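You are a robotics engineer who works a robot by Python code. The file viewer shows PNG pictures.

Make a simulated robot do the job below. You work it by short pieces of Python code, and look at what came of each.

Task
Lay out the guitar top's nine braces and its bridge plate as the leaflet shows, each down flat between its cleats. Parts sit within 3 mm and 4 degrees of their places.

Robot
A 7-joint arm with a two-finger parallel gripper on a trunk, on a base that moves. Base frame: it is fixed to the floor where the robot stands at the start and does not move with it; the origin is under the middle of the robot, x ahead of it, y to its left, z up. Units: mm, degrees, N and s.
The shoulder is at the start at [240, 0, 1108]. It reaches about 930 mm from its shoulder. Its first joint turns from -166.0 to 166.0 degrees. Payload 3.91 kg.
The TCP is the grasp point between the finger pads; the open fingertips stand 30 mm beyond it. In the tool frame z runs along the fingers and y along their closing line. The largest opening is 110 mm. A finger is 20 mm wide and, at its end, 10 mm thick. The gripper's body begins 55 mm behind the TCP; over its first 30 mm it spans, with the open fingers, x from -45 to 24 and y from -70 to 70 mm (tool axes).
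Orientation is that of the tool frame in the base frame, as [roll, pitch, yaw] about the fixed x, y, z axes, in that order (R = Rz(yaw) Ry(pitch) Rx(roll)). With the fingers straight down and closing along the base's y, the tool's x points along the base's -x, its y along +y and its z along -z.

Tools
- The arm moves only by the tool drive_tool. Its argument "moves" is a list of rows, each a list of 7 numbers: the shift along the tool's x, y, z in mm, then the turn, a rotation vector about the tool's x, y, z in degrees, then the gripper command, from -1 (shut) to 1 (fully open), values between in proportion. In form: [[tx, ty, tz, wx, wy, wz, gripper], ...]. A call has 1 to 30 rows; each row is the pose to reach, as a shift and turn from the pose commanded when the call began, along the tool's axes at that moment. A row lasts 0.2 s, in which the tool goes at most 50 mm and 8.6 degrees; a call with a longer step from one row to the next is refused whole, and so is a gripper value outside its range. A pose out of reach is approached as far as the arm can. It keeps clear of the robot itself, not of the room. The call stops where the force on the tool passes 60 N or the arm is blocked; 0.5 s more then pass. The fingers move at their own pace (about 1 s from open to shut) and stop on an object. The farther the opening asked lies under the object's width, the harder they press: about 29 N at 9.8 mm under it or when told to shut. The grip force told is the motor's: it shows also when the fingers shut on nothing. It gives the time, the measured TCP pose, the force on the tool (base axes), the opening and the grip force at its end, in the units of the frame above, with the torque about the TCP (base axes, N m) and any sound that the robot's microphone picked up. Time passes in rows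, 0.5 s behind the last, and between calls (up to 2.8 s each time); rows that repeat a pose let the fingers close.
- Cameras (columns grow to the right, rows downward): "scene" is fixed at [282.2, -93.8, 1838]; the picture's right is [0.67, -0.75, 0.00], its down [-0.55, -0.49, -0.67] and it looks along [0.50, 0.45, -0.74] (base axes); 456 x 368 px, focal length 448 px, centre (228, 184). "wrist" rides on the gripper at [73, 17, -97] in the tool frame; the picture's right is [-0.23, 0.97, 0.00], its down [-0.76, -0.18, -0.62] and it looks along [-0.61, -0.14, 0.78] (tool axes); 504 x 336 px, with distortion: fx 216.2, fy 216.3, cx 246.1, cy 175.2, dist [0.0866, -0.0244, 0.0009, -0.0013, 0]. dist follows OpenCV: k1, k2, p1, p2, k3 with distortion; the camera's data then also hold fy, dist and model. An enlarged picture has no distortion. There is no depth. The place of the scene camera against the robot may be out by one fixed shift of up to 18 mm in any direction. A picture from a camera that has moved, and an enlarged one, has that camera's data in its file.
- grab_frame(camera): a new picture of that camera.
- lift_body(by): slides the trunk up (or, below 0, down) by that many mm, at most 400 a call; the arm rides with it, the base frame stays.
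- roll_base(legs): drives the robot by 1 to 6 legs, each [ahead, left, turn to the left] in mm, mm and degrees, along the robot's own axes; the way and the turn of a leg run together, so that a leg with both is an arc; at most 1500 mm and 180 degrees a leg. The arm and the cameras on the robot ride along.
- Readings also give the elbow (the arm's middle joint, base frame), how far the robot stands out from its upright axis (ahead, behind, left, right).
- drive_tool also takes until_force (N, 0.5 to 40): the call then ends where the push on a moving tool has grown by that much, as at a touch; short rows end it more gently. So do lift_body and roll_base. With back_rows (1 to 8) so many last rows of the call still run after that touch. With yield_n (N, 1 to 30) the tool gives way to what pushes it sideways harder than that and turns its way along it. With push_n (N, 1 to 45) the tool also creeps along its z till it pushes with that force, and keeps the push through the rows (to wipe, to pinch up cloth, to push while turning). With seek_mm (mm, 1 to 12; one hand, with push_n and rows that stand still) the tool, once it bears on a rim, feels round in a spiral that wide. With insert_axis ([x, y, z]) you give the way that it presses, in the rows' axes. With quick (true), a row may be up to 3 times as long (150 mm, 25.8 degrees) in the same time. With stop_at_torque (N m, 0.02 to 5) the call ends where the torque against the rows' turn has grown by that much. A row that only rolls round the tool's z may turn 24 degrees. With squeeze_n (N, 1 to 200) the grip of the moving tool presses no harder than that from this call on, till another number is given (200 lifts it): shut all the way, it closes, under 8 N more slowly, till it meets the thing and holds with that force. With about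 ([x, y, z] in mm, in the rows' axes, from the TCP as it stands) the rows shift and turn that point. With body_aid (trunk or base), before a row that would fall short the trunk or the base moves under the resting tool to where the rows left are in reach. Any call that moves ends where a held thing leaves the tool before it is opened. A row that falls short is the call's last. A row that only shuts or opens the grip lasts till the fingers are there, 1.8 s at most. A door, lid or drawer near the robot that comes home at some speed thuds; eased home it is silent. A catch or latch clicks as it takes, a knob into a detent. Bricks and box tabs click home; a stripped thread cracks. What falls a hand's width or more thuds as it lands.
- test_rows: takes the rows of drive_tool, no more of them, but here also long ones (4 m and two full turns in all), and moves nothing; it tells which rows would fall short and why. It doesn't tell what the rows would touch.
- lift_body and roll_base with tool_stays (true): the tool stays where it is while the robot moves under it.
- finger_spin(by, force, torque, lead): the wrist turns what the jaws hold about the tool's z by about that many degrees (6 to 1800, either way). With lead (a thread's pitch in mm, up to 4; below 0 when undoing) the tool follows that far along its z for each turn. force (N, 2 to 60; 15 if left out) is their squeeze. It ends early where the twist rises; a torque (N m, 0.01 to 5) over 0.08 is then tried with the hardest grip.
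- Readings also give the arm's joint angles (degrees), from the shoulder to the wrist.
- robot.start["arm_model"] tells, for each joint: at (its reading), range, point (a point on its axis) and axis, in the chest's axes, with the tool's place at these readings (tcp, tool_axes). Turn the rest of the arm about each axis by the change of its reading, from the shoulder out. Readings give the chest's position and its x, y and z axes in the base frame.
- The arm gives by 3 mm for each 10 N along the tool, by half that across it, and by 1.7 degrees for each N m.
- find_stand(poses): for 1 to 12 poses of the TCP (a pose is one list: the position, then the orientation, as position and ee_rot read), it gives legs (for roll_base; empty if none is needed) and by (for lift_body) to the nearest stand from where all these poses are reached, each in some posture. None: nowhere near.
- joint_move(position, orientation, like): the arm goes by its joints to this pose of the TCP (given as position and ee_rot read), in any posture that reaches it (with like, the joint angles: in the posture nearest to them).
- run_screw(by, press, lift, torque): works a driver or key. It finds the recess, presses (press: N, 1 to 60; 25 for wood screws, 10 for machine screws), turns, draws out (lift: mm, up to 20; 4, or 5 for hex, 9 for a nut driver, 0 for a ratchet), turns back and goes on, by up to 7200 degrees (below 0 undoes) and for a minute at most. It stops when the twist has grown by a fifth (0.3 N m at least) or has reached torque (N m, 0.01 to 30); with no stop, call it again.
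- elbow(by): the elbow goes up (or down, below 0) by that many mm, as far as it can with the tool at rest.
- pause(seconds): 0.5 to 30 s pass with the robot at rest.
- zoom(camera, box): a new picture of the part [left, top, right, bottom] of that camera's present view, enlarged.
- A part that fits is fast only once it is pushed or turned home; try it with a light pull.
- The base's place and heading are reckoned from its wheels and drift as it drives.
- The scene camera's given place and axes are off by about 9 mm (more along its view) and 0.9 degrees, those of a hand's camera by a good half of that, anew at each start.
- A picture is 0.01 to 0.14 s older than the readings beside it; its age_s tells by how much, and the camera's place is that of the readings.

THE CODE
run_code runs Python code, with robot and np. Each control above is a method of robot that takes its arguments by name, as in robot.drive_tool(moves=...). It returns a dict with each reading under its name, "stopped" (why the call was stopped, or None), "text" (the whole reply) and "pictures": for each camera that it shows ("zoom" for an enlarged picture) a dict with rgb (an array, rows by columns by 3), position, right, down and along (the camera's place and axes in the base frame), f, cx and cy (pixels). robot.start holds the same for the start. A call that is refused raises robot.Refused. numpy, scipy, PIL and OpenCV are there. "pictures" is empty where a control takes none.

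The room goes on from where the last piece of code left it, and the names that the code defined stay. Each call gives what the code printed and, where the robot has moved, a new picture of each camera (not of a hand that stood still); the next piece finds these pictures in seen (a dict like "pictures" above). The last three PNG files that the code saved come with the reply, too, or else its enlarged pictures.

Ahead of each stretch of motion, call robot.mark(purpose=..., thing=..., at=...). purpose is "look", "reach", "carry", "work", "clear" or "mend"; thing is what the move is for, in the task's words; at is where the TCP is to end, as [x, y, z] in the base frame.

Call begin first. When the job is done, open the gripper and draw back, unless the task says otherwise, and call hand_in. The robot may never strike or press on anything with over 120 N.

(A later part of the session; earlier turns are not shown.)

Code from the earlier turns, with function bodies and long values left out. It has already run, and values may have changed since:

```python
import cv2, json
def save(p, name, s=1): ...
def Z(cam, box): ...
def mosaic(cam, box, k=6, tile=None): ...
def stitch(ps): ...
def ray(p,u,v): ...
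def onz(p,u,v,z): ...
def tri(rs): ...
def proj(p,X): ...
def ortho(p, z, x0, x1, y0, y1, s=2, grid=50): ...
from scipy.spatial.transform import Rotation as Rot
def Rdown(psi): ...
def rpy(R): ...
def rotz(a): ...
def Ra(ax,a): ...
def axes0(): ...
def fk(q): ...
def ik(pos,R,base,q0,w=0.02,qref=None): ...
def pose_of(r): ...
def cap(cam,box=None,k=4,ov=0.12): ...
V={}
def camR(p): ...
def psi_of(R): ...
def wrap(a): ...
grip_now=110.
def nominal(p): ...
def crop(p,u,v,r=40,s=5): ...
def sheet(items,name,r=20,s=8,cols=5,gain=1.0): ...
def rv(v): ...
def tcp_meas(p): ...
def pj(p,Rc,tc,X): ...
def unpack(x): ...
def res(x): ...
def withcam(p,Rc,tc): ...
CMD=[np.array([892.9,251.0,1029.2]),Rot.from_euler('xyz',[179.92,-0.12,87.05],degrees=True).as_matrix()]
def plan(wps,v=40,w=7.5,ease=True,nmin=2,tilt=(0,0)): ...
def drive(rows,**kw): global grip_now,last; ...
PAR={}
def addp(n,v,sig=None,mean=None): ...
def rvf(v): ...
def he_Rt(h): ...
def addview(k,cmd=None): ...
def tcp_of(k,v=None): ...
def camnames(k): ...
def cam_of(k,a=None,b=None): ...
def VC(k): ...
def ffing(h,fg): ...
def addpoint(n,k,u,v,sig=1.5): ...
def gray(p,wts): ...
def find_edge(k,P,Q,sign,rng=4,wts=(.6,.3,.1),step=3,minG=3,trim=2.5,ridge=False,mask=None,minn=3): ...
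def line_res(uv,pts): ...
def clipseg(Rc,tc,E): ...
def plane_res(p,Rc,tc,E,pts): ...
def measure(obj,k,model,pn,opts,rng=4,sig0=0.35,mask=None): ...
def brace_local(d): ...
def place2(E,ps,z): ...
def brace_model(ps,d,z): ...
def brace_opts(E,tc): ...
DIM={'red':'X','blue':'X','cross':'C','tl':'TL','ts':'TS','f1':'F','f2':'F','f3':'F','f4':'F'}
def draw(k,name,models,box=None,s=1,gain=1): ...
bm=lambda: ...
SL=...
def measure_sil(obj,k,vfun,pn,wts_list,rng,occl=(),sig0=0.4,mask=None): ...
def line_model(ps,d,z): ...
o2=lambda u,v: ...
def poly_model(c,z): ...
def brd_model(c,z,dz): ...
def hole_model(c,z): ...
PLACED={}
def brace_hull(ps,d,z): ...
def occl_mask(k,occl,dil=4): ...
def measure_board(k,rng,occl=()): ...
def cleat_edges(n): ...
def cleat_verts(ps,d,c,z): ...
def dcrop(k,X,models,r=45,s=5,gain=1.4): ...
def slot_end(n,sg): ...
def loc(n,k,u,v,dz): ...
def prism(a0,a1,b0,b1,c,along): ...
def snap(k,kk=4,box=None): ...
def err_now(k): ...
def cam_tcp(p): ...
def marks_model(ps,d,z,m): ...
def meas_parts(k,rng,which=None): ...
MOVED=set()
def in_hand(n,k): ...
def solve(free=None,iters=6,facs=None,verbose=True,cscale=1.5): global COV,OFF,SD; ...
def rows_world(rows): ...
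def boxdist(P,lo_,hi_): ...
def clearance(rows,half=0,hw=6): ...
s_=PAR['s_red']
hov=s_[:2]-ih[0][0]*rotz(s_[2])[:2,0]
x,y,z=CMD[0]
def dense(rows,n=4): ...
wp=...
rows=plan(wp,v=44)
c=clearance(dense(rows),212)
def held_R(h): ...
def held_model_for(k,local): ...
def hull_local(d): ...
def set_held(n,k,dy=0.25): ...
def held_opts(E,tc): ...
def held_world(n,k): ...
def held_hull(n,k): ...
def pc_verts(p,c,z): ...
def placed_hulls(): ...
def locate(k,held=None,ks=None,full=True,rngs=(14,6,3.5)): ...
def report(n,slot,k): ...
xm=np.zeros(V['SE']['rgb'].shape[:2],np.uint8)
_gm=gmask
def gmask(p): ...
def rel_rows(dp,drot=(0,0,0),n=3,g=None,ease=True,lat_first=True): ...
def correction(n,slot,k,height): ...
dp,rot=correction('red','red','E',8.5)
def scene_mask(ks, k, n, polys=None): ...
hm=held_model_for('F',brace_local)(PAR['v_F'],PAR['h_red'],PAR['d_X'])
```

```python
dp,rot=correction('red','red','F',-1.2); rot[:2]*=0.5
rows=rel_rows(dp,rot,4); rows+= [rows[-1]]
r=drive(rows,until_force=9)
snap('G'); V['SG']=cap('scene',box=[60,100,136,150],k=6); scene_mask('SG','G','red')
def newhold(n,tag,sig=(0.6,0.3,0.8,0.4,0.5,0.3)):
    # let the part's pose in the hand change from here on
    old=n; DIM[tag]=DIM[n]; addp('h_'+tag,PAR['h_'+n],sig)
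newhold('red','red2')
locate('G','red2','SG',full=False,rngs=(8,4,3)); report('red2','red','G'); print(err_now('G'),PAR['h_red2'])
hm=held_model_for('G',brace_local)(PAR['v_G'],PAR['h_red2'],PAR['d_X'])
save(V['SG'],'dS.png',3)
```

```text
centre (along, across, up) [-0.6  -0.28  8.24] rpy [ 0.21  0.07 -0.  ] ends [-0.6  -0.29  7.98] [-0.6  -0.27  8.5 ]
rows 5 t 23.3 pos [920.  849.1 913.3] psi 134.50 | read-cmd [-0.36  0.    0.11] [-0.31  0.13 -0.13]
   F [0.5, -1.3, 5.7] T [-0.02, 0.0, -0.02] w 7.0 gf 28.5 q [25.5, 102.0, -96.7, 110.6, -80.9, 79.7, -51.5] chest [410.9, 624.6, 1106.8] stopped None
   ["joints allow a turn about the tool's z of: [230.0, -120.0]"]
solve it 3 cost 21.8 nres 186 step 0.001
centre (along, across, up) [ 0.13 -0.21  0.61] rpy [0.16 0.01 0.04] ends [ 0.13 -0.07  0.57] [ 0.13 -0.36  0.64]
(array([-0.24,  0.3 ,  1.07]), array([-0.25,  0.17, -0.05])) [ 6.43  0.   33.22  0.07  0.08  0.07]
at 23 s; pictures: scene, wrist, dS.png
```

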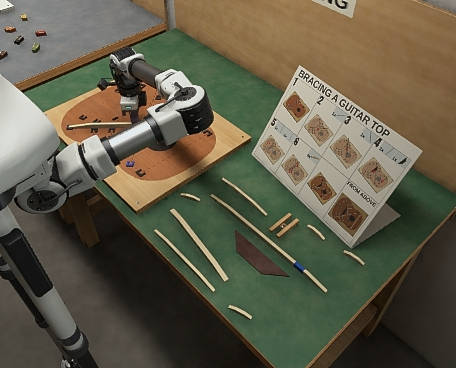

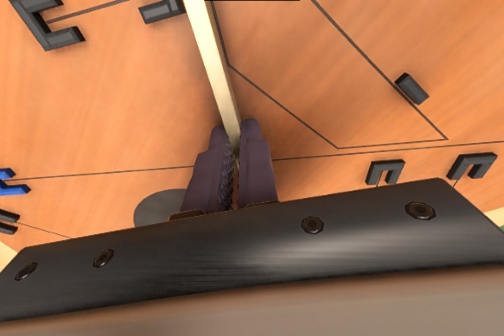

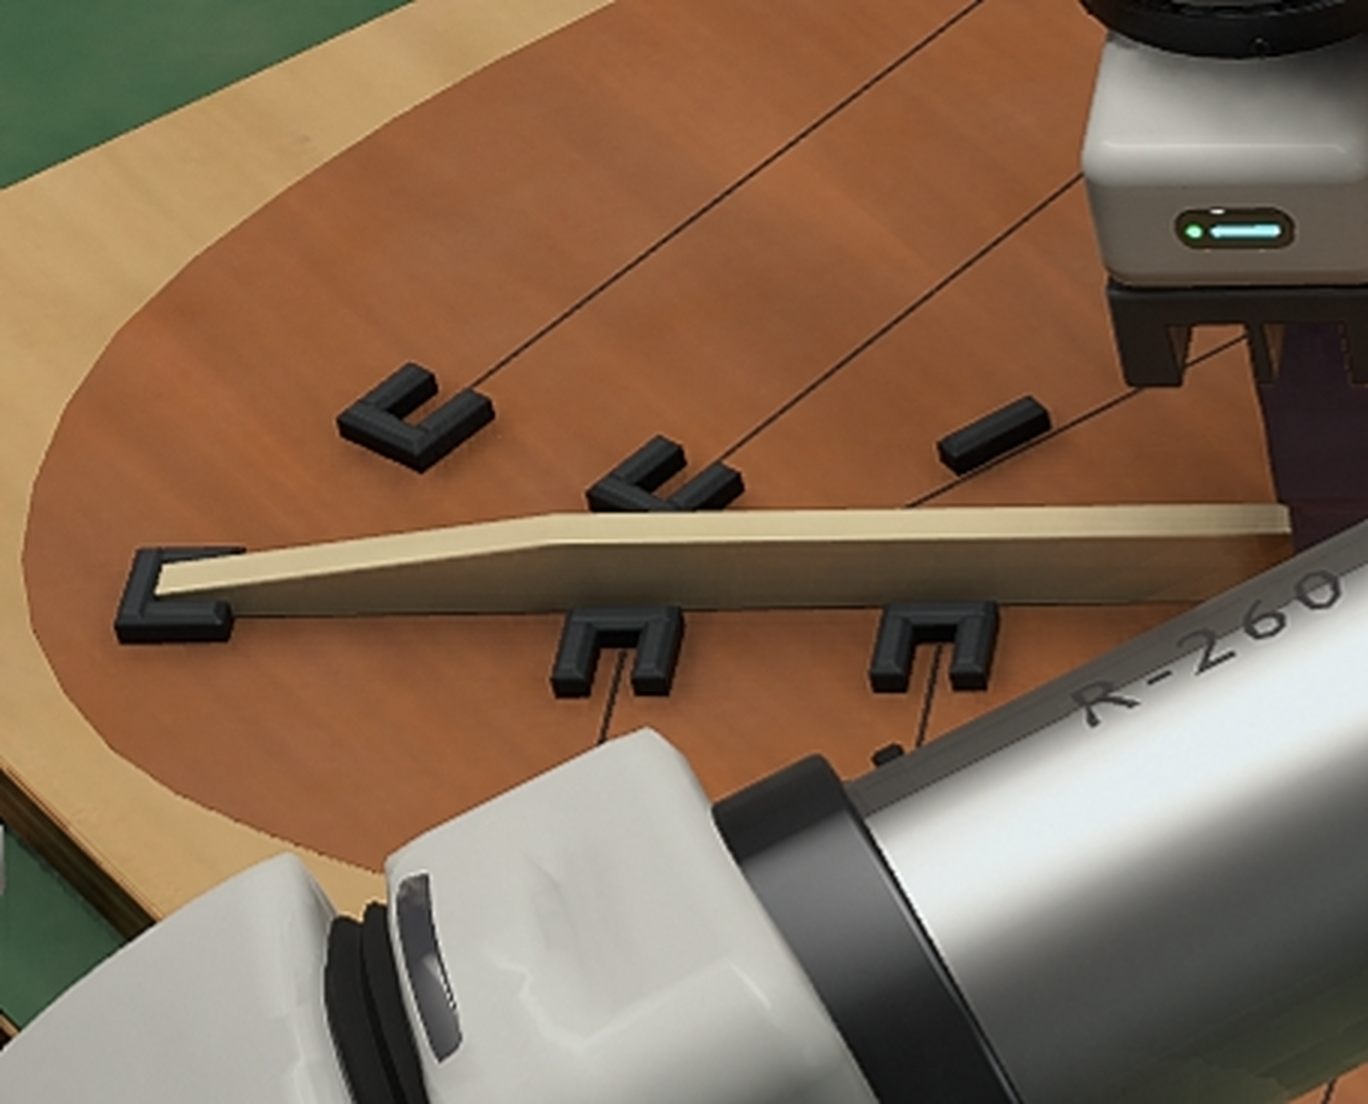

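```python
def release_and_go(wps,w_open,thing,nxt,up=40,v=44,rise=None):
    x,y,z=CMD[0]; ps=psi_of(CMD[1]); g=w_open/55-1
    robot.mark(purpose='clear', thing=thing, at=[float(x),float(y),float(z+up)])
    drive([[0,0,0,0,0,0,g]])
    rows=plan([(x,y,z+up,ps,w_open)]+wps,v=v); c=clearance(dense(rows)); print('clear',c,len(rows)); assert c.min()>12
    t=robot.test_rows(moves=rows)['text']; assert t.startswith('every'),t
    robot.mark(purpose='reach', thing=nxt, at=[float(a) for a in wps[-1][:3]])
    return drive(rows)
b=PAR['b_blue']
r=release_and_go([(900,600,985,112,26),(b[0],b[1],942,b[2],26)],24,'red X brace','blue X brace')
PLACED['red']=1
snap('H'); save(V['H'],'H.png',0.7)
V['SH']=cap('scene',box=[50,60,230,200],k=6); save(V['SH'],'SH.png')
```

```text
rows 1 t 24.5 pos [919.9 849.1 913.3] psi 134.50 | read-cmd [-0.46  0.    0.11] [-0.38  0.2  -0.13]
   F [-0.5, -0.4, 0.1] T [0.03, -0.01, 0.0] w 23.7 gf 0.0 q [25.5, 102.1, -96.7, 110.6, -80.8, 79.7, -51.5] chest [411.2, 624.7, 1106.7] stopped None
   ['mean force: [0.1, -0.13, -0.09]', "joints allow a turn about the tool's z of: [230.0, -120.0]"]
clear [999.   145.97 161.24 142.32] 17
rows 17 t 28.4 pos [866.9 279.  941.7] psi 85.70 | read-cmd [-0.98  0.02 -0.3 ] [-0.09  0.11  0.27]
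   F [-0.7, -0.3, -0.7] T [-0.01, -0.01, 0.0] w 25.0 gf 0.0 q [96.0, 100.1, -92.0, 104.3, -80.8, 85.6, -78.4] chest [411.1, 624.8, 1106.7] stopped None
   ["joints allow a turn about the tool's z of: [180.0, -90.0]"]
at 28 s; pictures: scene, wrist, H.png, SH.png
```

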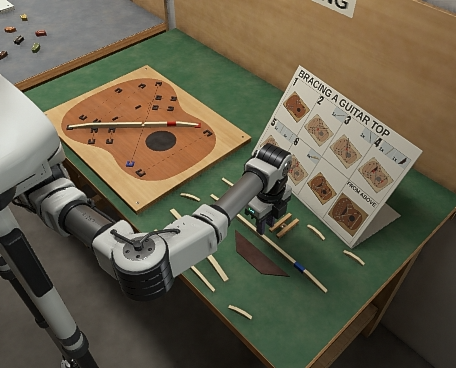

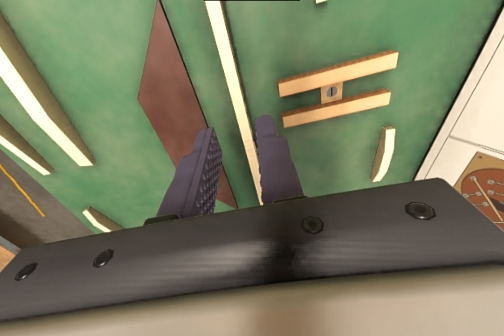

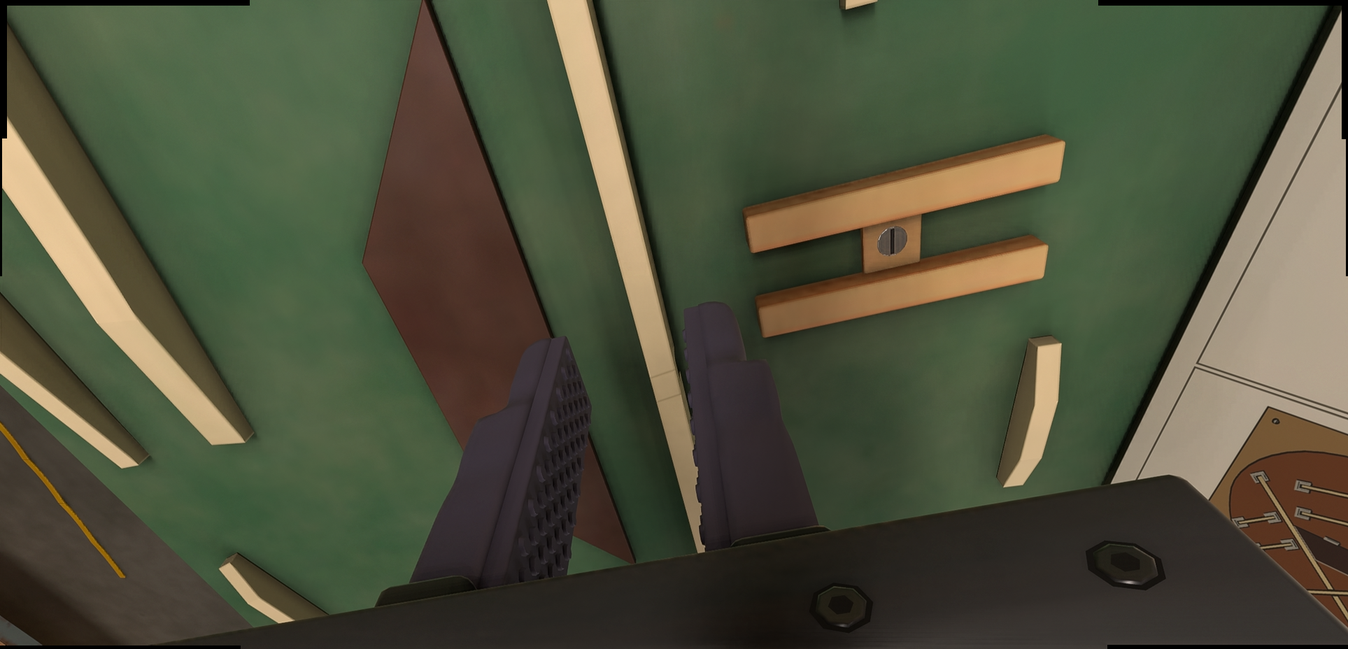

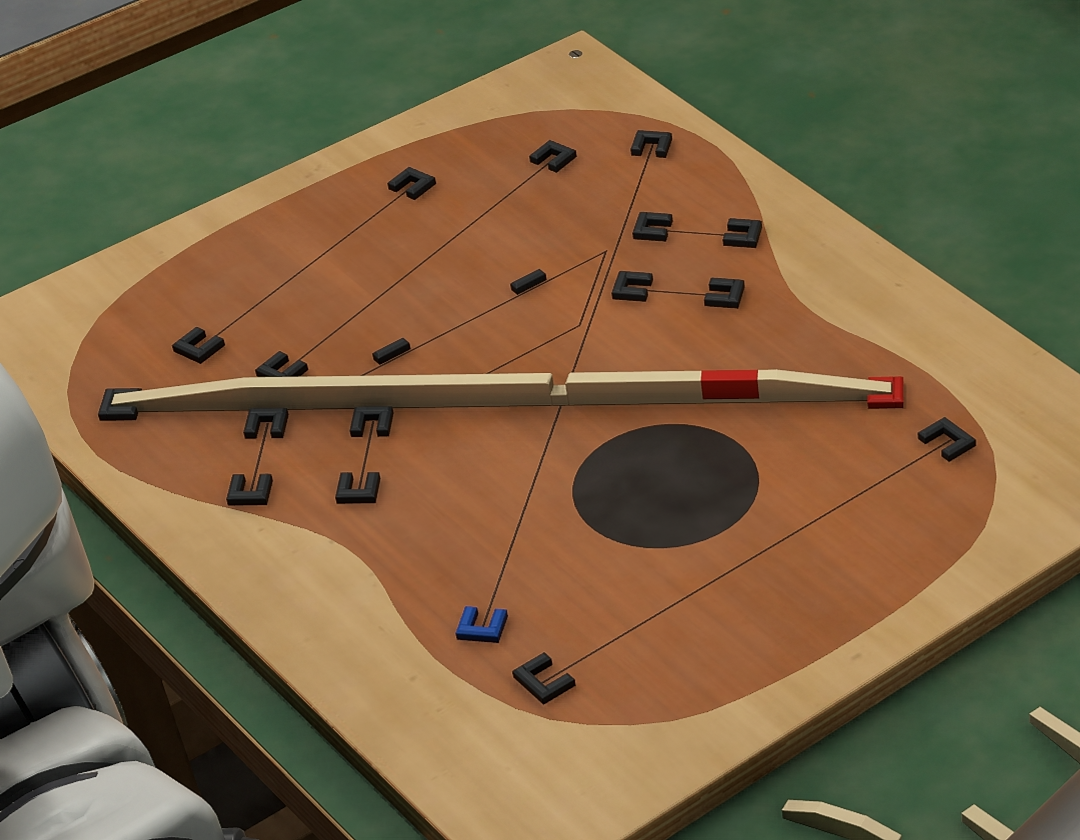

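```python
def plate_local(d):
    a,b,w,t=d[:4]; P=np.array([[-a/2,w/2,t],[a/2,w/2,t],[b/2,-w/2,t],[-b/2,-w/2,t]]); Q=P*[1,1,0]
    return np.r_[np.stack([P,np.roll(P,-1,0)],1),np.stack([Q,np.roll(Q,-1,0)],1)]
def plate_model(ps,d,z): return place2(plate_local(d),ps,z[0])
def plate_opts(E,tc):
    o=[];ob=[]
    for e in E[:4]:
        d=e[1]-e[0]; out=np.array([-d[1],d[0],0]); out/=np.linalg.norm(out); v=tc-e.mean(0); fac=(v@out)/v[2]
        if fac<0.02: o.append(dict(sign=1,wts=(1,-1,0),trim=8)); ob.append(None)
        elif fac>0.3: o.append(dict(sign=1,wts=(1,0,0),trim=8,sig=1.5)); ob.append(dict(sign=-1,wts=(0,1,0),trim=8,sig=4,maxr=2))
        else: o.append(dict(sign=1,wts=(1,0,0),trim=8,sig=3)); ob.append(None)
    return o+ob
P=[PAR['p_'+n][:2] for n in('pl4','ptip','pl2','pl3')]; c=(P[0]+P[1]+P[2]+P[3])/4; d=P[1]-P[0]
addp('b_plate',[*c,np.degrees(np.arctan2(d[1],d[0]))],[10,10,5]); addp('d_P',[np.linalg.norm(d),np.linalg.norm(P[2]-P[3]),44,3],[5,5,3,1])
# the screwed-down rest: two bars, top faces
Hc=VC('H'); hp=[onz(Hc,u/0.7,v/0.7,PAR['zt'][0]+12) for u,v in ((746,218),(1065,142),(1060,181),(753,252),(758,303),(1048,245),(1044,277),(765,337))]
addp('Hx',np.ravel(np.array(hp)[:,:2]),5); addp('Hz',[12.],4)
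def H_model(c,h,z): return np.r_[poly_model(c[:8],z+h),poly_model(c[8:],z+h)]
def meas_table(k,rng):
    meas_parts(k,rng,[n for n in DIM if 'b_'+n in PAR and n not in MOVED])
    if 'plate' not in MOVED: measure('plate',k,plate_model,['b_plate','d_P','zt'],plate_opts,rng=rng)
    measure('Hfix',k,H_model,['Hx','Hz','zt'],[dict(sign=1,wts=(1,0,0),sig=2)]*8,rng=rng)
def meas_old(obj,ks,model,pn,opts,rng):
    for k in ks: measure(obj,k,model,pn,opts,rng=rng)
for rng in (10,5,3):
    meas_table('H',rng); meas_old('plate',['parts','A','B','C'],plate_model,['b_plate','d_P','zt'],plate_opts,min(rng,4)); meas_old('Hfix',['parts','A','B'],H_model,['Hx','Hz','zt'],[dict(sign=1,wts=(1,0,0),sig=2)]*8,rng)
    solve(free=['v_H','b_plate','d_P','Hx','Hz'] if rng>4 else None,iters=6)
for n in ['he','zt','zb','v_H','b_blue','b_plate','d_P','Hz','plo']: print(n,PAR[n],SD.get(n))
print(err_now('H')); ih=in_hand('blue','H'); print(ih[0],rpy(ih[1]))
def tm(): return [brace_model(PAR['b_'+n],PAR['d_'+DIM[n]],PAR['zt'])[:8] for n in DIM if 'b_'+n in PAR and n not in MOVED]+([plate_model(PAR['b_plate'],PAR['d_P'],PAR['zt'])[:4]] if 'plate' not in MOVED else [])+[H_model(PAR['Hx'],PAR['Hz'],PAR['zt'])]
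draw('H','s.png',tm(),s=0.8,gain=1.2);
```

```text
solve it 5 cost 33.8 nres 146 step 0.004
solve it 4 cost 35.9 nres 160 step 0.004
solve it 5 cost 195.5 nres 1789 step 0.016
he [-9.37  2.7   2.2   0.31  0.13  0.3 ] [0.2  0.14 0.32 0.05 0.05 0.04]
zt [860.56] [0.4]
zb [879.99] [0.4]
v_H [-0.49 -0.52  0.53  0.05 -0.04 -0.01] [0.25 0.27 0.25 0.06 0.05 0.04]
b_blue [867.91 279.1   85.43] [0.25 0.25 0.04]
b_plate [811.56 261.55 -94.52] [0.26 0.27 0.06]
d_P [192.58  89.21  44.89   3.12] [0.28 0.23 0.08 0.11]
Hz [8.79] [0.16]
plo [1037.69  914.03  984.22  874.31  896.62  880.87  849.97  928.28] [0.38 0.38 0.35 0.35 0.35 0.35 0.41 0.37]
(array([-1.31, -0.43, -0.03]), array([-0.04, -0.02,  0.26]))
[ 0.7   1.27 81.41] [-179.98    0.04    0.26]
at 28 s; pictures: s.png
```

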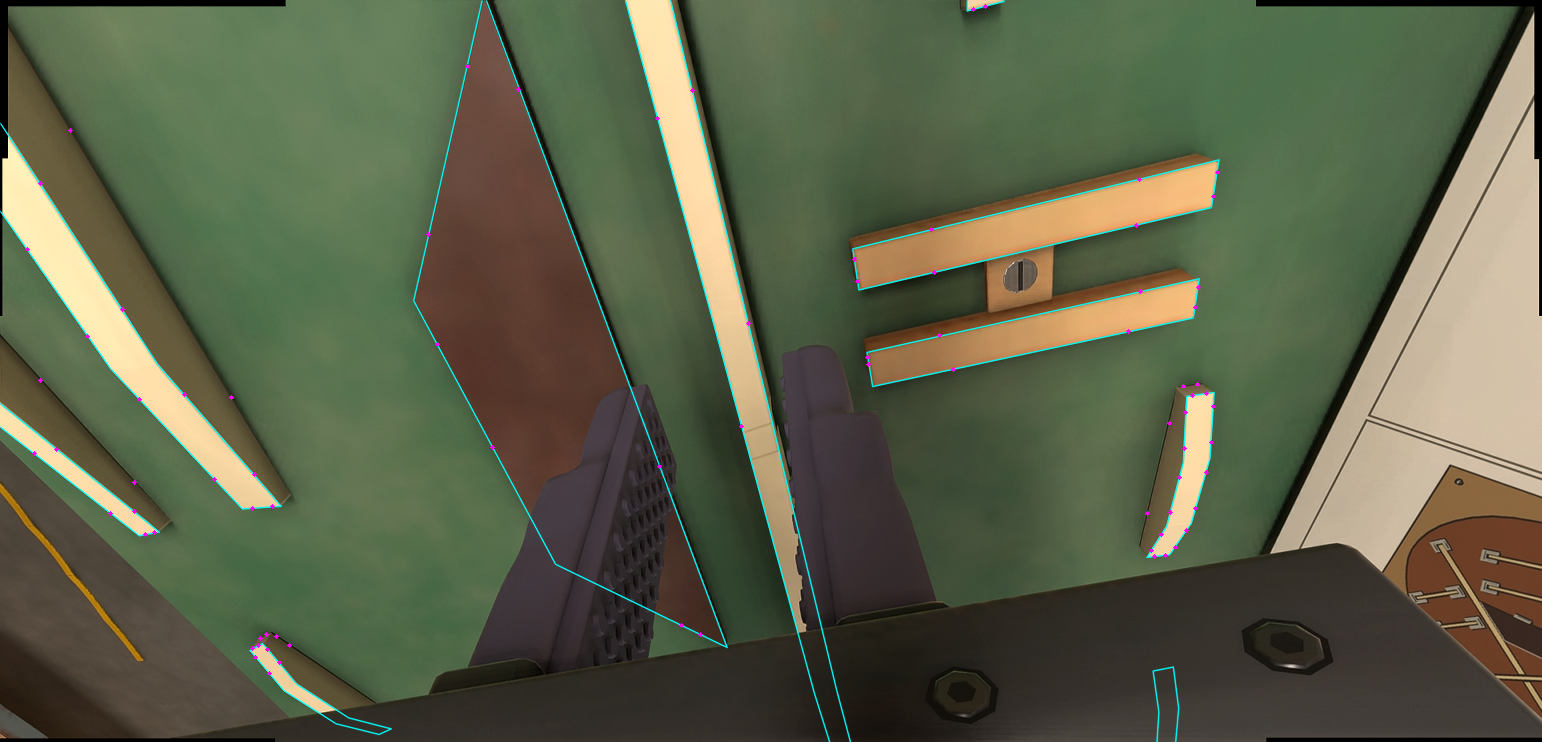

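```python
def notch_model(ps,d,z,m):
    w,h=d[1]/2,d[2]
    return place2(np.array([[[m[0]-m[2],w,h],[m[0]+m[2],-w,h]],[[m[1]-m[2],w,h],[m[1]+m[2],-w,h]]]),ps,z[0])
addp('mk2',[-25.5,-34.3,0.56],[.6,.6,.1])
def meas_notch(k,rng): return measure('nb',k,notch_model,['b_blue','d_X','zt','mk2'],[dict(sign=0,ridge=1.0,minG=0.7,trim=3)]*2,rng=rng)
print(meas_notch('B',3),meas_notch('H',4)); solve(iters=3); print(PAR['mk2'])
def descend_to(n,k,gap,opening,u=0,flip=False,yaw_off=0,nrows=4):
    b=PAR['b_'+n]; t,R=tcp_of(k); psi=psi_of(R); a=b[2]+yaw_off
    if abs(wrap(a-psi))>90: a+=180
    tgt=np.array([*(b[:2]+u*rotz(a)[:2,0]),PAR['zt'][0]+30+gap]); rot=Rot.from_matrix(Rdown(a)@R.T).as_rotvec(degrees=True); rot[:2]*=0.6
    print('shift',tgt-t,rot)
    return drive(rel_rows(tgt-t,rot,nrows,g=opening/55-1))
r=descend_to('blue','H',3,26)
snap('I')
for rng in (12,5,3):
    meas_table('I',rng); 
    if rng<6: meas_notch('I',rng)
    solve(free=['v_I'] if rng>4 else None,iters=6)
print(err_now('I')); ih=in_hand('blue','I'); print(ih[0],rpy(ih[1]),PAR['mk2'])
draw('I','s.png',tm(),s=0.8,gain=1.2);
```

```text
2 2
solve it 2 cost 195.9 nres 1797 step 0.007
[-25.51 -34.22   0.57]
shift [  1.34   0.54 -48.4 ] [ 0.03  0.01 -0.26]
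rows 4 t 29.6 pos [870.9 280.9 893.1] psi 85.20 | read-cmd [ 1.68  1.39 -0.5 ] [-0.22  0.11  0.03]
   F [0.0, 0.4, 0.5] T [0.0, -0.01, -0.02] w 25.0 gf 0.1 q [95.1, 96.8, -96.6, 104.4, -85.1, 82.1, -77.1] chest [411.2, 624.7, 1106.7] stopped None
   ["joints allow a turn about the tool's z of: [250.0, -90.0]"]
solve it 3 cost 34.4 nres 48 step 0.002
solve it 3 cost 43.7 nres 64 step 0.002
solve it 5 cost 231.9 nres 1861 step 0.035
(array([0.14, 0.35, 0.12]), array([-0.13,  0.03,  0.02]))
[-0.74 -1.29 33.2 ] [179.97   0.11  -0.24] [-25.52 -34.22   0.58]
at 30 s; pictures: scene, wrist, s.png
```

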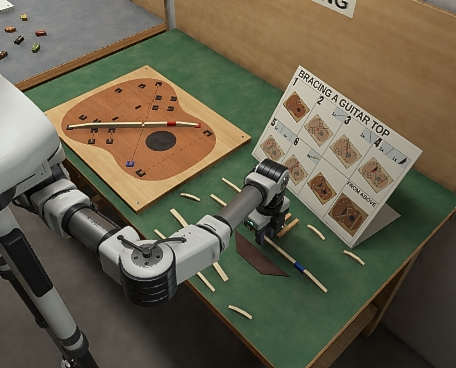

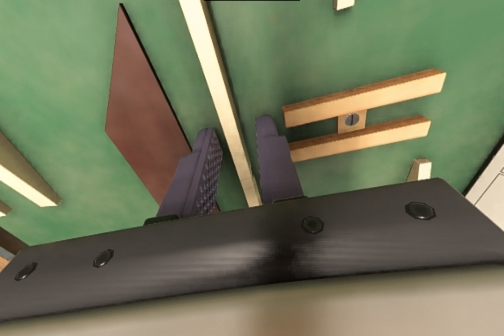

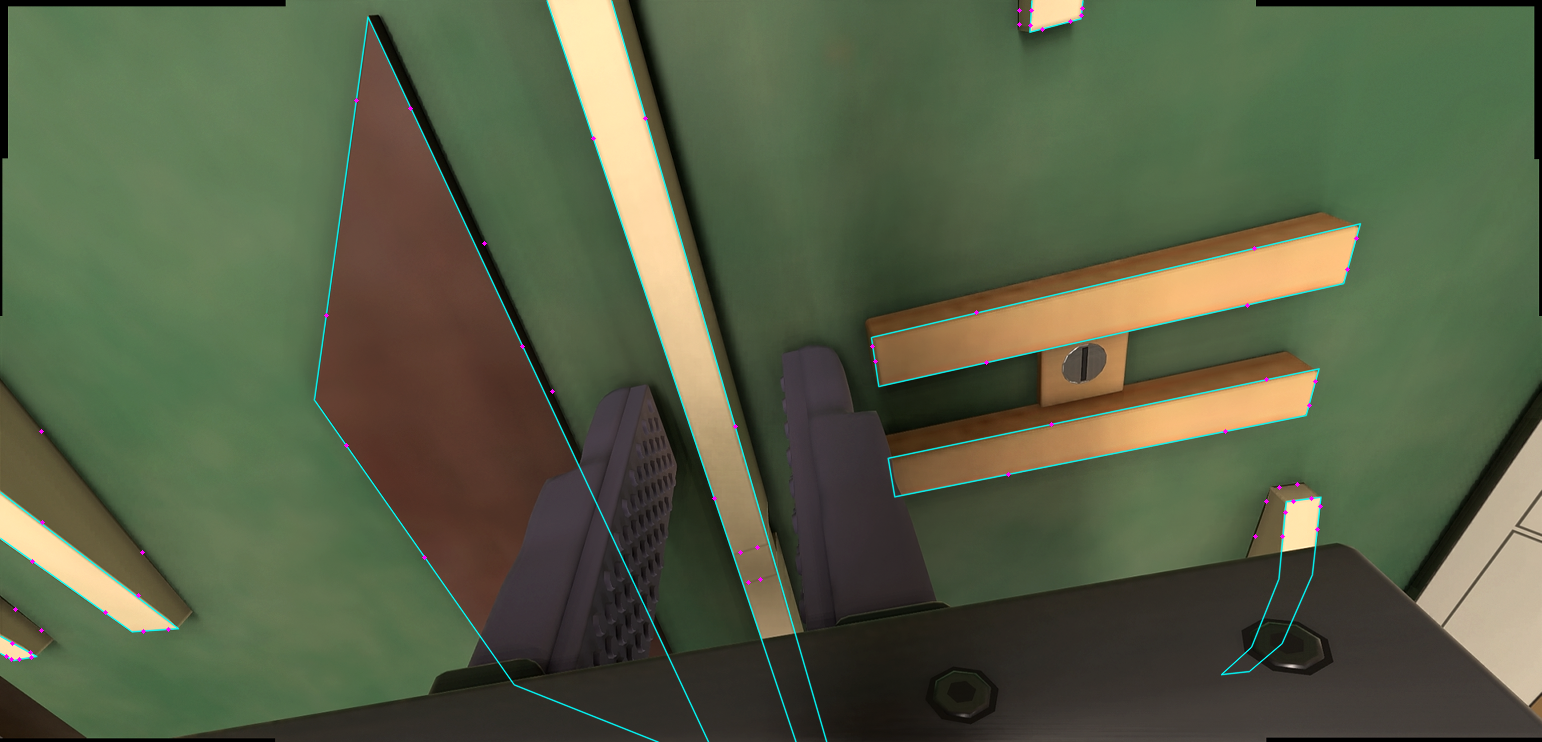

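```python
def grab_and_carry(n,k,slot,psi,mids,height,thing,half,up=35,v=44,minclear=25):
    set_held(n,k); r=drive([[0,0,0,0,0,0,-1]])
    w=PAR['d_'+DIM[n]][1]; assert abs(r['width']-w)<3, r['width']
    s=PAR['s_'+slot]; h=PAR['h_'+n]; a=s[2] if abs(wrap(s[2]-psi))<90 else s[2]+180; a=psi+wrap(a-psi)
    hov=s[:2]-h[0]*rotz(a)[:2,0]; x,y,z=CMD[0]; ps=psi_of(CMD[1])
    wp=[(x,y,z+up,ps,0)]+[(*m,0) for m in mids]+[(*hov,PAR['zb'][0]+h[2]+height,a,0)]
    rows=plan(wp,v=v); c=clearance(dense(rows),half); print('clear',c,len(rows)); assert c.min()>minclear
    t=robot.test_rows(moves=rows)['text']; assert t.startswith('every'),t
    robot.mark(purpose='carry', thing=thing, at=[float(hov[0]),float(hov[1]),float(PAR['zb'][0]+h[2])])
    MOVED.add(n); return drive(rows)
r=grab_and_carry('blue','I','blue',36.6,[(885,430,975,76),(950,790,972,41)],24,'blue X brace',206)
snap('J'); save(V['J'],'J.png',0.8)
V['SJ']=cap('scene',box=[50,60,230,200],k=6); save(V['SJ'],'SJ.png')
```

```text
rows 1 t 30.3 pos [870.9 280.9 893.1] psi 85.20 | read-cmd [ 1.68  1.39 -0.5 ] [-0.22  0.11  0.03]
   F [0.0, 0.2, -0.2] T [-0.02, -0.02, -0.01] w 6.9 gf 29.1 q [95.1, 96.8, -96.6, 104.4, -85.2, 82.0, -77.1] chest [411.2, 624.7, 1106.7] stopped None
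   ['mean force: [-0.05, 0.08, 0.21]', "joints allow a turn about the tool's z of: [250.0, -90.0]"]
clear [138.55 121.04 136.11 132.36] 17
rows 17 t 34.2 pos [960.1 851.7 935.5] psi 36.90 | read-cmd [-1.23  0.89 -1.75] [-0.28  0.04  0.29]
   F [0.2, 0.7, -0.1] T [-0.03, -0.02, 0.0] w 6.9 gf 29.1 q [23.3, 106.7, -98.9, 102.5, -75.3, 78.3, 39.2] chest [410.7, 624.9, 1109.1] stopped None
   ["joints allow a turn about the tool's z of: [140.0, -210.0]"]
at 34 s; pictures: scene, wrist, J.png, SJ.png
```

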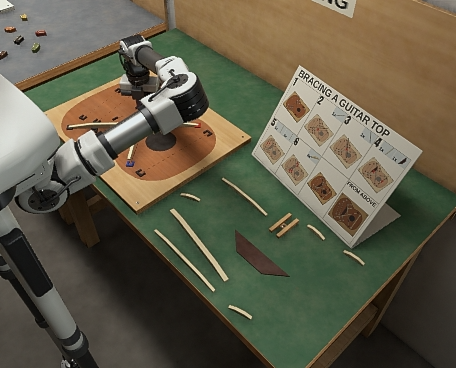

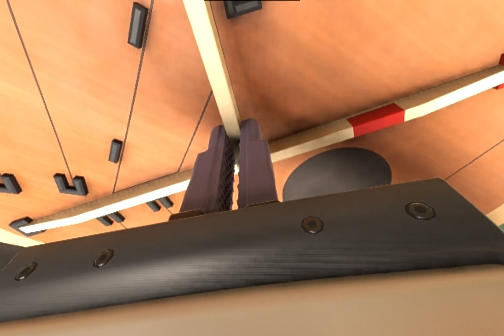

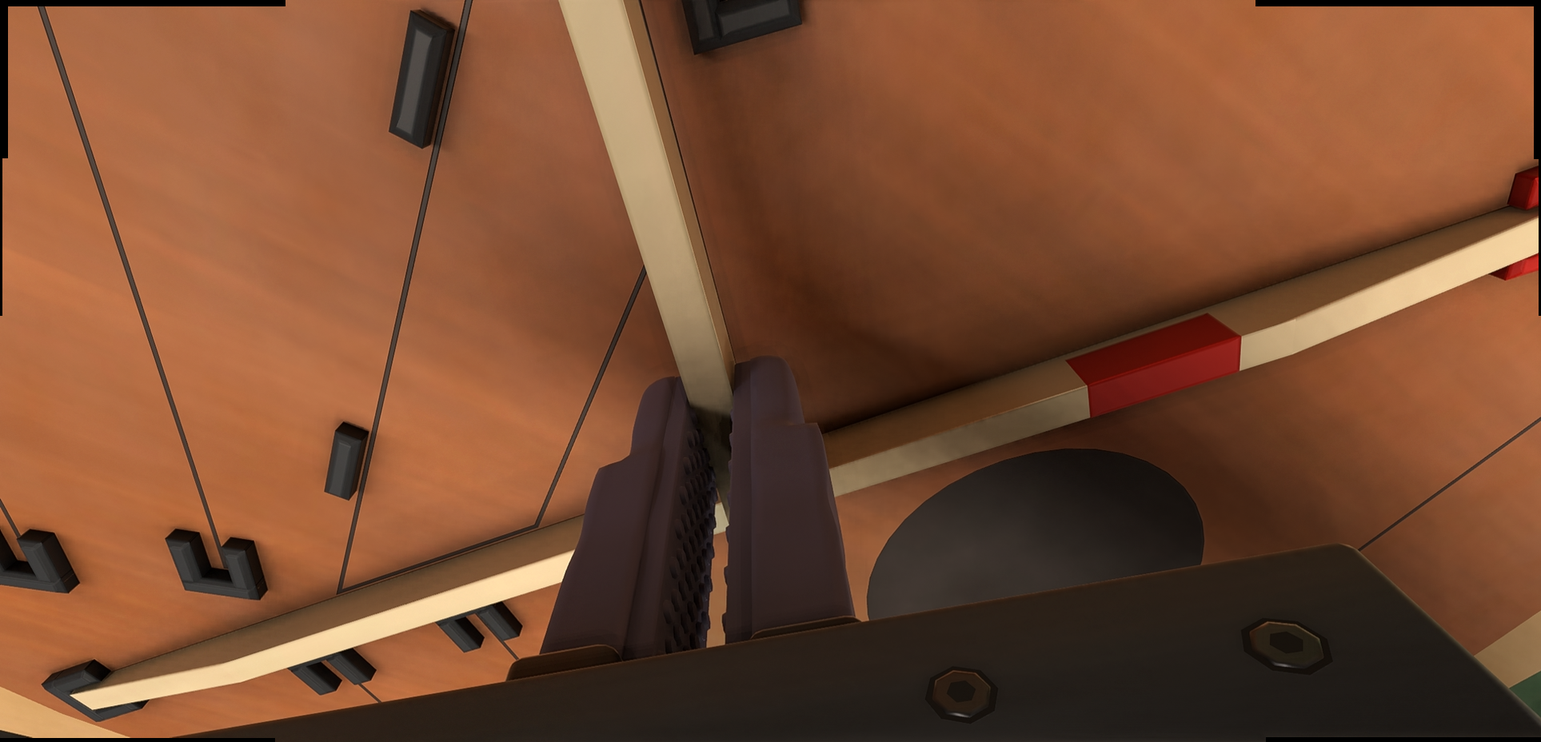

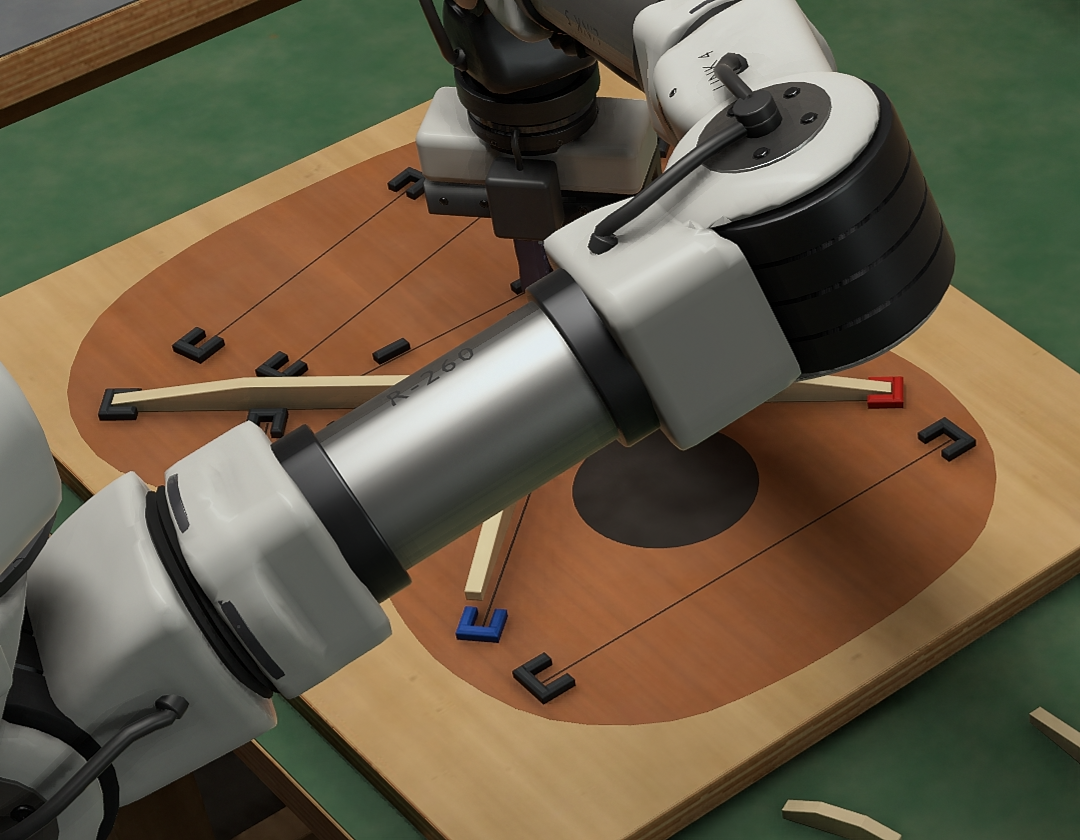

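```python
addp('dzp',[0.],0.4)
def placed_model(ps,d,z,dz): return place2(brace_local(d),ps,z[0]+dz[0])
def placed_marks(ps,d,z,dz,m): return marks_model(ps,d,z+dz,m)
def placed_opts(E,tc): return [dict(sign=1,wts=(0,.5,.5),minG=2) for _ in range(8)]+[None]*4
def meas_placed(k,rng,oc=()):
    m=occl_mask(k,list(oc),int(rng)+2)
    for n in PLACED:
        if n not in SL: continue
        if 'q_'+n not in PAR: addp('q_'+n,PAR['s_'+n],[1.5,1.5,1.0])
        measure('q_'+n,k,placed_model,['q_'+n,'d_'+SL[n][0],'zb','dzp'],placed_opts,rng=rng,mask=m)
        if n in('red','blue'): measure('qm_'+n,k,placed_marks,['q_'+n,'d_X','zb','dzp','mk'],[dict(sign=0,wts=(0,1,0),trim=2)]*2+[None],rng=rng,mask=m)
def locate(k,held=None,ks=None,full=True,rngs=(14,6,3.5)):
    for i,rng in enumerate(rngs):
        hh=[held_hull(held,k)] if held else []; oc=placed_hulls()+hh
        measure_board(k,rng,oc); measure_sil('pc',k,pc_verts,['pc','cl','zb'],[(1,0,0)]*2,rng,mask=occl_mask(k,oc,int(rng)+2))
        fr=['v_'+k]
        if i>0: meas_placed(k,min(rng,4),hh); fr+=['q_'+n for n in PLACED if 'q_'+n in PAR]
        if held:
            pn=['v_'+k,'h_'+held,'d_'+DIM[held]]; loc_,op=(plate_local,held_plate_opts) if DIM[held]=='P' else (brace_local,held_opts)
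            measure('held',k,held_model_for(k,loc_),pn,op,rng=min(rng,6)); fr.append('h_'+held)
            if ks and i>0: measure('held',ks,held_model_for(k,loc_),pn,op,rng=min(rng,4))
        solve(free=None if (full and i==len(rngs)-1) else fr,iters=5,verbose=(i==len(rngs)-1))
meas_placed('SH',3); solve(free=['q_red']); meas_placed('SH',2.5)
xm=np.zeros(V['SJ']['rgb'].shape[:2],np.uint8); cv2.fillPoly(xm,[np.int32([[470,530],[525,505],[505,605],[455,605]])],1); V['SJ']['gm']=xm>0
locate('J','blue','SJ')
for n in ['he','zt','zb','dzp','v_J','h_blue','s_red','q_red','s_blue','d_X']: print(n,PAR[n],SD.get(n))
print('red in its slot',rotz(-PAR['s_red'][2])[:2,:2]@(PAR['q_red']-PAR['s_red'])[:2])
report('blue','blue','J'); print(err_now('J'))
hm=held_model_for('J',brace_local)(PAR['v_J'],PAR['h_blue'],PAR['d_X'])
draw('J','dE.png',[hm],s=0.8); draw('SJ','dS.png',[hm],box=(420,490,560,660),s=5);
```

```text
solve it 4 cost 10.4 nres 20 step 0.003
solve it 4 cost 288.4 nres 2063 step 0.028
he [-9.29  2.69  2.2   0.31  0.14  0.3 ] [0.18 0.12 0.28 0.04 0.04 0.04]
zt [860.41] [0.35]
zb [880.07] [0.35]
dzp [0.47] [0.09]
v_J [ 0.98 -0.24  0.03 -0.01  0.08 -0.05] [0.32 0.28 0.23 0.04 0.05 0.04]
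h_blue [-0.75 -0.   33.1  -0.01 -0.16  0.04] [0.33 0.09 0.26 0.2  0.13 0.06]
s_red [915.12 853.9  134.65] [0.28 0.29 0.04]
q_red [915.28 854.22 134.71] [0.28 0.29 0.04]
s_blue [960.4  850.48  36.63] [0.28 0.29 0.04]
d_X [410.26   8.09  15.32   5.37  69.56] [0.25 0.02 0.07 0.09 0.71]
red in its slot [ 0.12 -0.34]
centre (along, across, up) [-0.01  0.93 21.98] rpy [-0.17  0.05  0.26] ends [-0.01  1.84 21.81] [-0.01  0.01 22.15]
(array([-0.85,  1.  , -2.1 ]), array([-0.26,  0.07,  0.24]))
at 34 s; pictures: dE.png, dS.png
```

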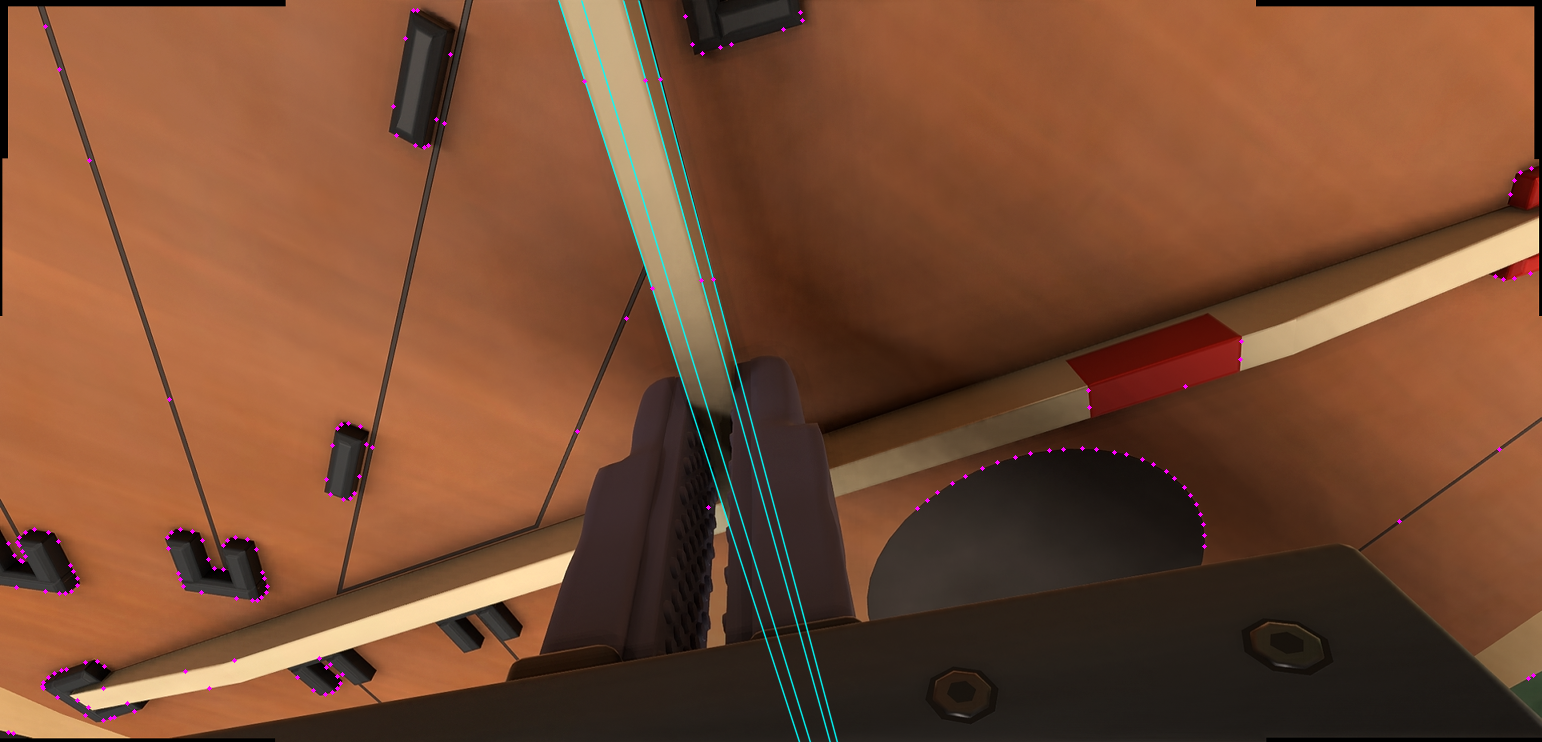

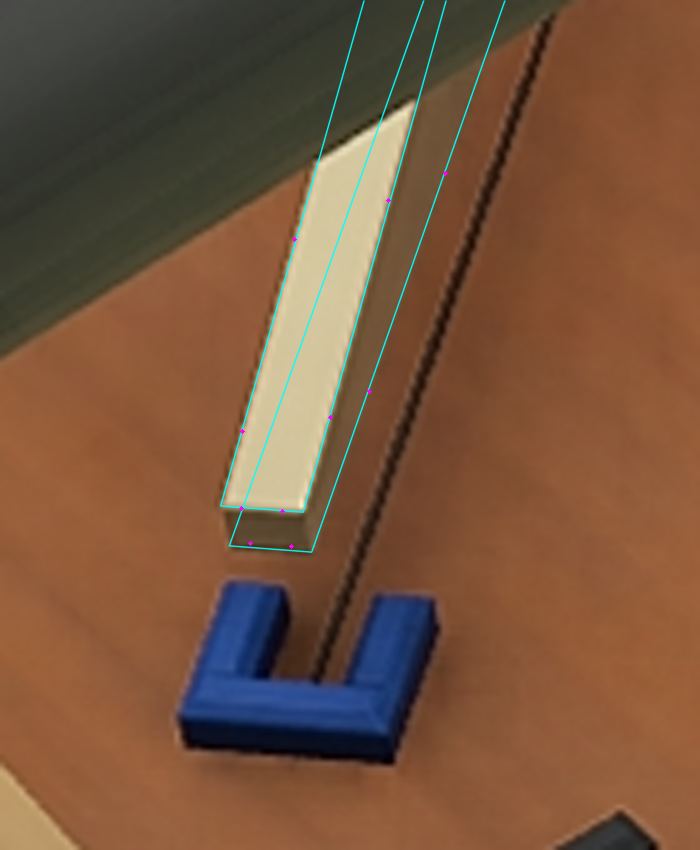

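```python
def approach(n,slot,k,height,kk=0.35,off=(0,0),nrows=3,**kw):
    dp,rot=correction(n,slot,k,height); e,er=err_now(k)
    dp[:2]+=(1-kk)*e[:2]+rotz(PAR['s_'+slot][2])[:2,:2]@np.array(off); rot[2]+=(1-kk)*er[2]; rot[:2]*=0.5
    print('step',dp,rot); rows=rel_rows(dp,rot,nrows)
    if 'until_force' in kw: rows+=[rows[-1]]
    return drive(rows,**kw)
r=approach('blue','blue','J',9.5,off=(0.25,0.1))
snap('K'); V['SK']=cap('scene',box=[95,130,171,185],k=6); scene_mask('SK','K','blue')
locate('K','blue','SK',full=False,rngs=(10,4,3)); report('blue','blue','K'); print(err_now('K'),PAR['h_blue'])
print('red in its slot',rotz(-PAR['s_red'][2])[:2,:2]@(PAR['q_red']-PAR['s_red'])[:2])
hm=held_model_for('K',brace_local)(PAR['v_K'],PAR['h_blue'],PAR['d_X'])
draw('K','dE.png',[hm],s=0.7); draw('SK','dS.png',[hm],s=2);
```

```text
centre (along, across, up) [-0.01  0.93 21.98] rpy [-0.17  0.05  0.26] ends [-0.01  1.84 21.81] [-0.01  0.01 22.15]
step [  0.19   0.04 -12.48] [ 0.08  0.03 -0.1 ]
rows 3 t 35.1 pos [961.3 851.  922.3] psi 36.40 | read-cmd [-0.22  0.14 -2.47] [-0.28  0.07 -0.11]
   F [-0.2, -0.1, -0.1] T [0.0, -0.03, 0.01] w 6.9 gf 29.4 q [23.1, 105.8, -100.1, 102.5, -76.3, 77.3, 39.7] chest [410.7, 624.9, 1109.0] stopped None
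   ["joints allow a turn about the tool's z of: [140.0, -210.0]"]
solve it 3 cost 73.6 nres 190 step 0.004
centre (along, across, up) [ 0.44 -0.17  9.83] rpy [-0.13  0.06 -0.26] ends [ 0.44 -1.11  9.61] [ 0.44  0.78 10.06]
(array([ 0.04,  0.35, -1.81]), array([-0.3 ,  0.06, -0.16])) [-0.81 -0.01 33.06 -0.01 -0.14  0.02]
red in its slot [ 0.16 -0.3 ]
at 35 s; pictures: scene, wrist, dE.png, dS.png
```

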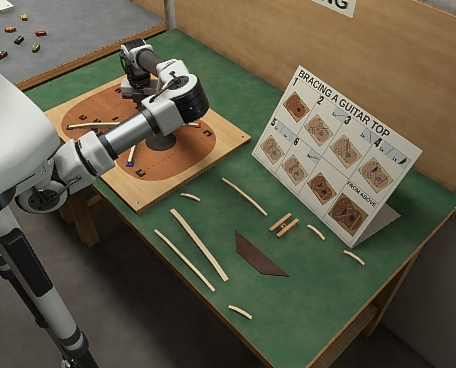

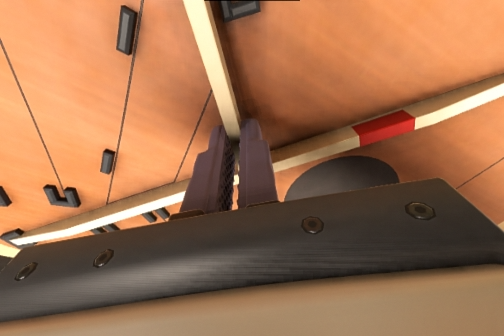

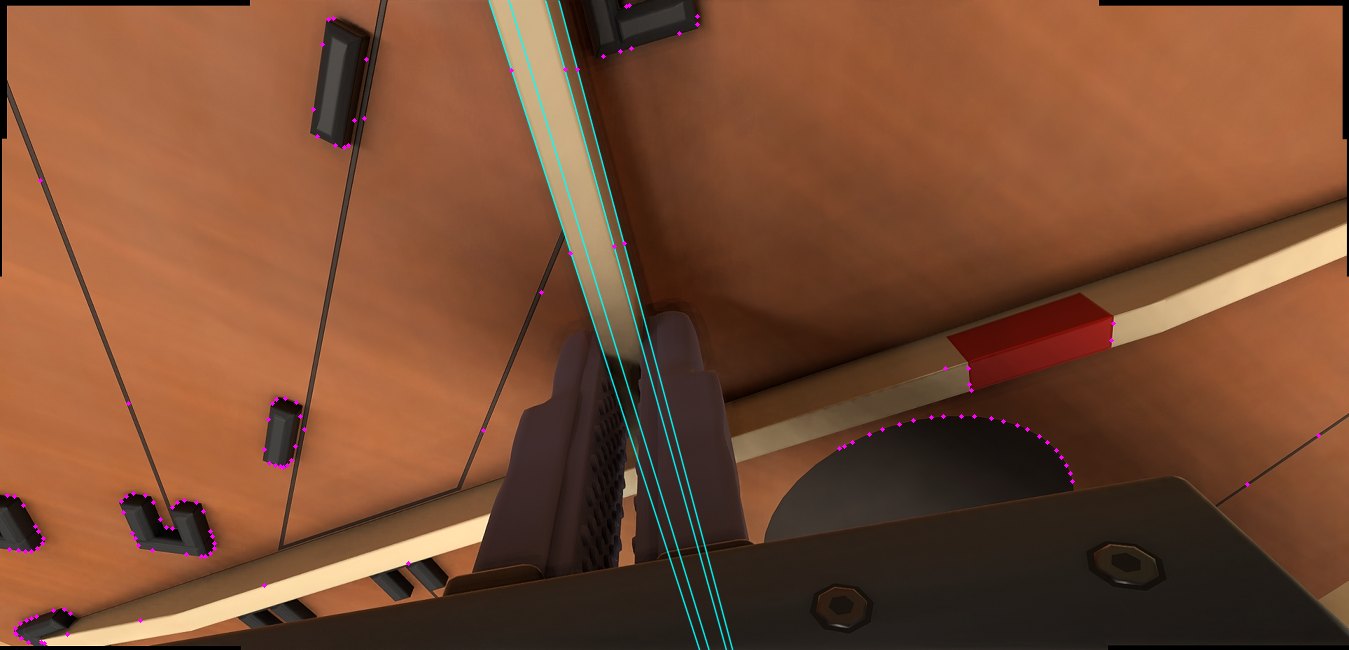

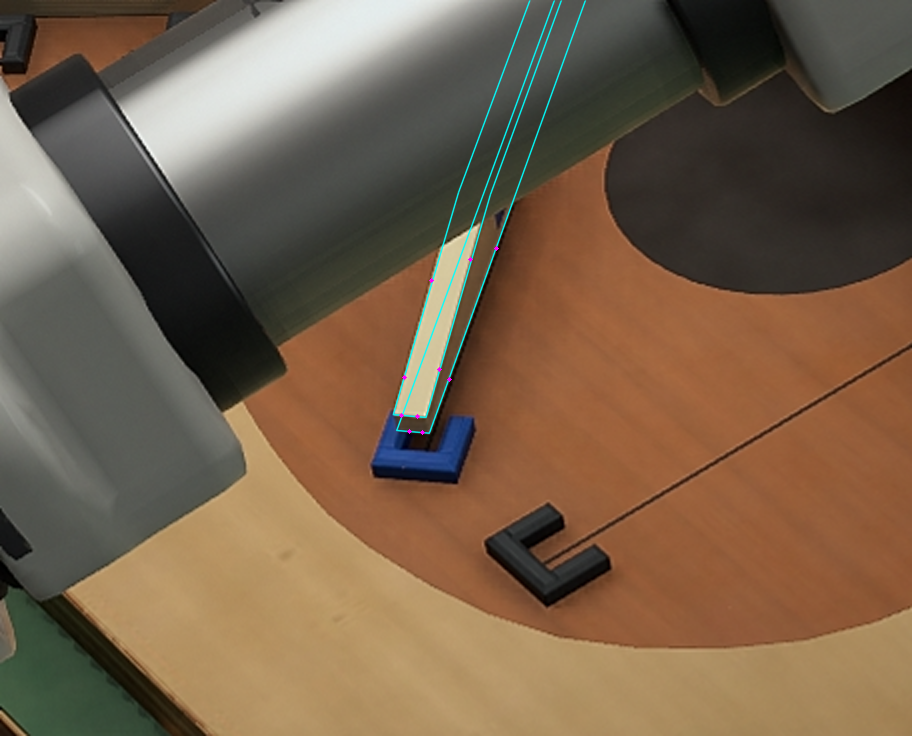

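```python
r=approach('blue','blue','K',-0.6,kk=0.7,off=(0.25,0.1),nrows=5,until_force=9)
snap('L'); V['SL']=cap('scene',box=[95,130,171,185],k=6); scene_mask('SL','L','blue')
newhold('blue','blue2')
locate('L','blue2','SL',full=False,rngs=(10,4,3)); report('blue2','blue','L'); print(err_now('L'),PAR['h_blue2'])
save(V['L'],'dE.png',0.7); save(V['SL'],'dS.png',2)
```

```text
centre (along, across, up) [ 0.44 -0.17  9.83] rpy [-0.13  0.06 -0.26] ends [ 0.44 -1.11  9.61] [ 0.44  0.78 10.06]
step [ -0.28   0.13 -10.43] [0.07 0.01 0.21]
rows 6 t 36.5 pos [960.7 849.2 912.7] psi 36.80 | read-cmd [-0.53 -1.79 -1.64] [-0.35  0.05  0.08]
   F [1.3, -0.4, -0.8] T [-0.02, -0.06, -0.04] w 6.9 gf 29.0 q [22.9, 105.2, -100.9, 102.8, -77.2, 76.6, 39.7] chest [410.7, 624.9, 1109.1] stopped None
   ["joints allow a turn about the tool's z of: [140.0, -210.0]"]
solve it 3 cost 106.1 nres 170 step 0.004
centre (along, across, up) [-0.58  0.31  0.84] rpy [-0.16  0.05 -0.01] ends [-0.58  0.27  0.65] [-0.58  0.36  1.03]
(array([-0.67,  0.11, -0.45]), array([-0.36, -0.03,  0.01])) [-1.   -0.01 32.99 -0.   -0.08 -0.11]
at 37 s; pictures: scene, wrist, dE.png, dS.png
```

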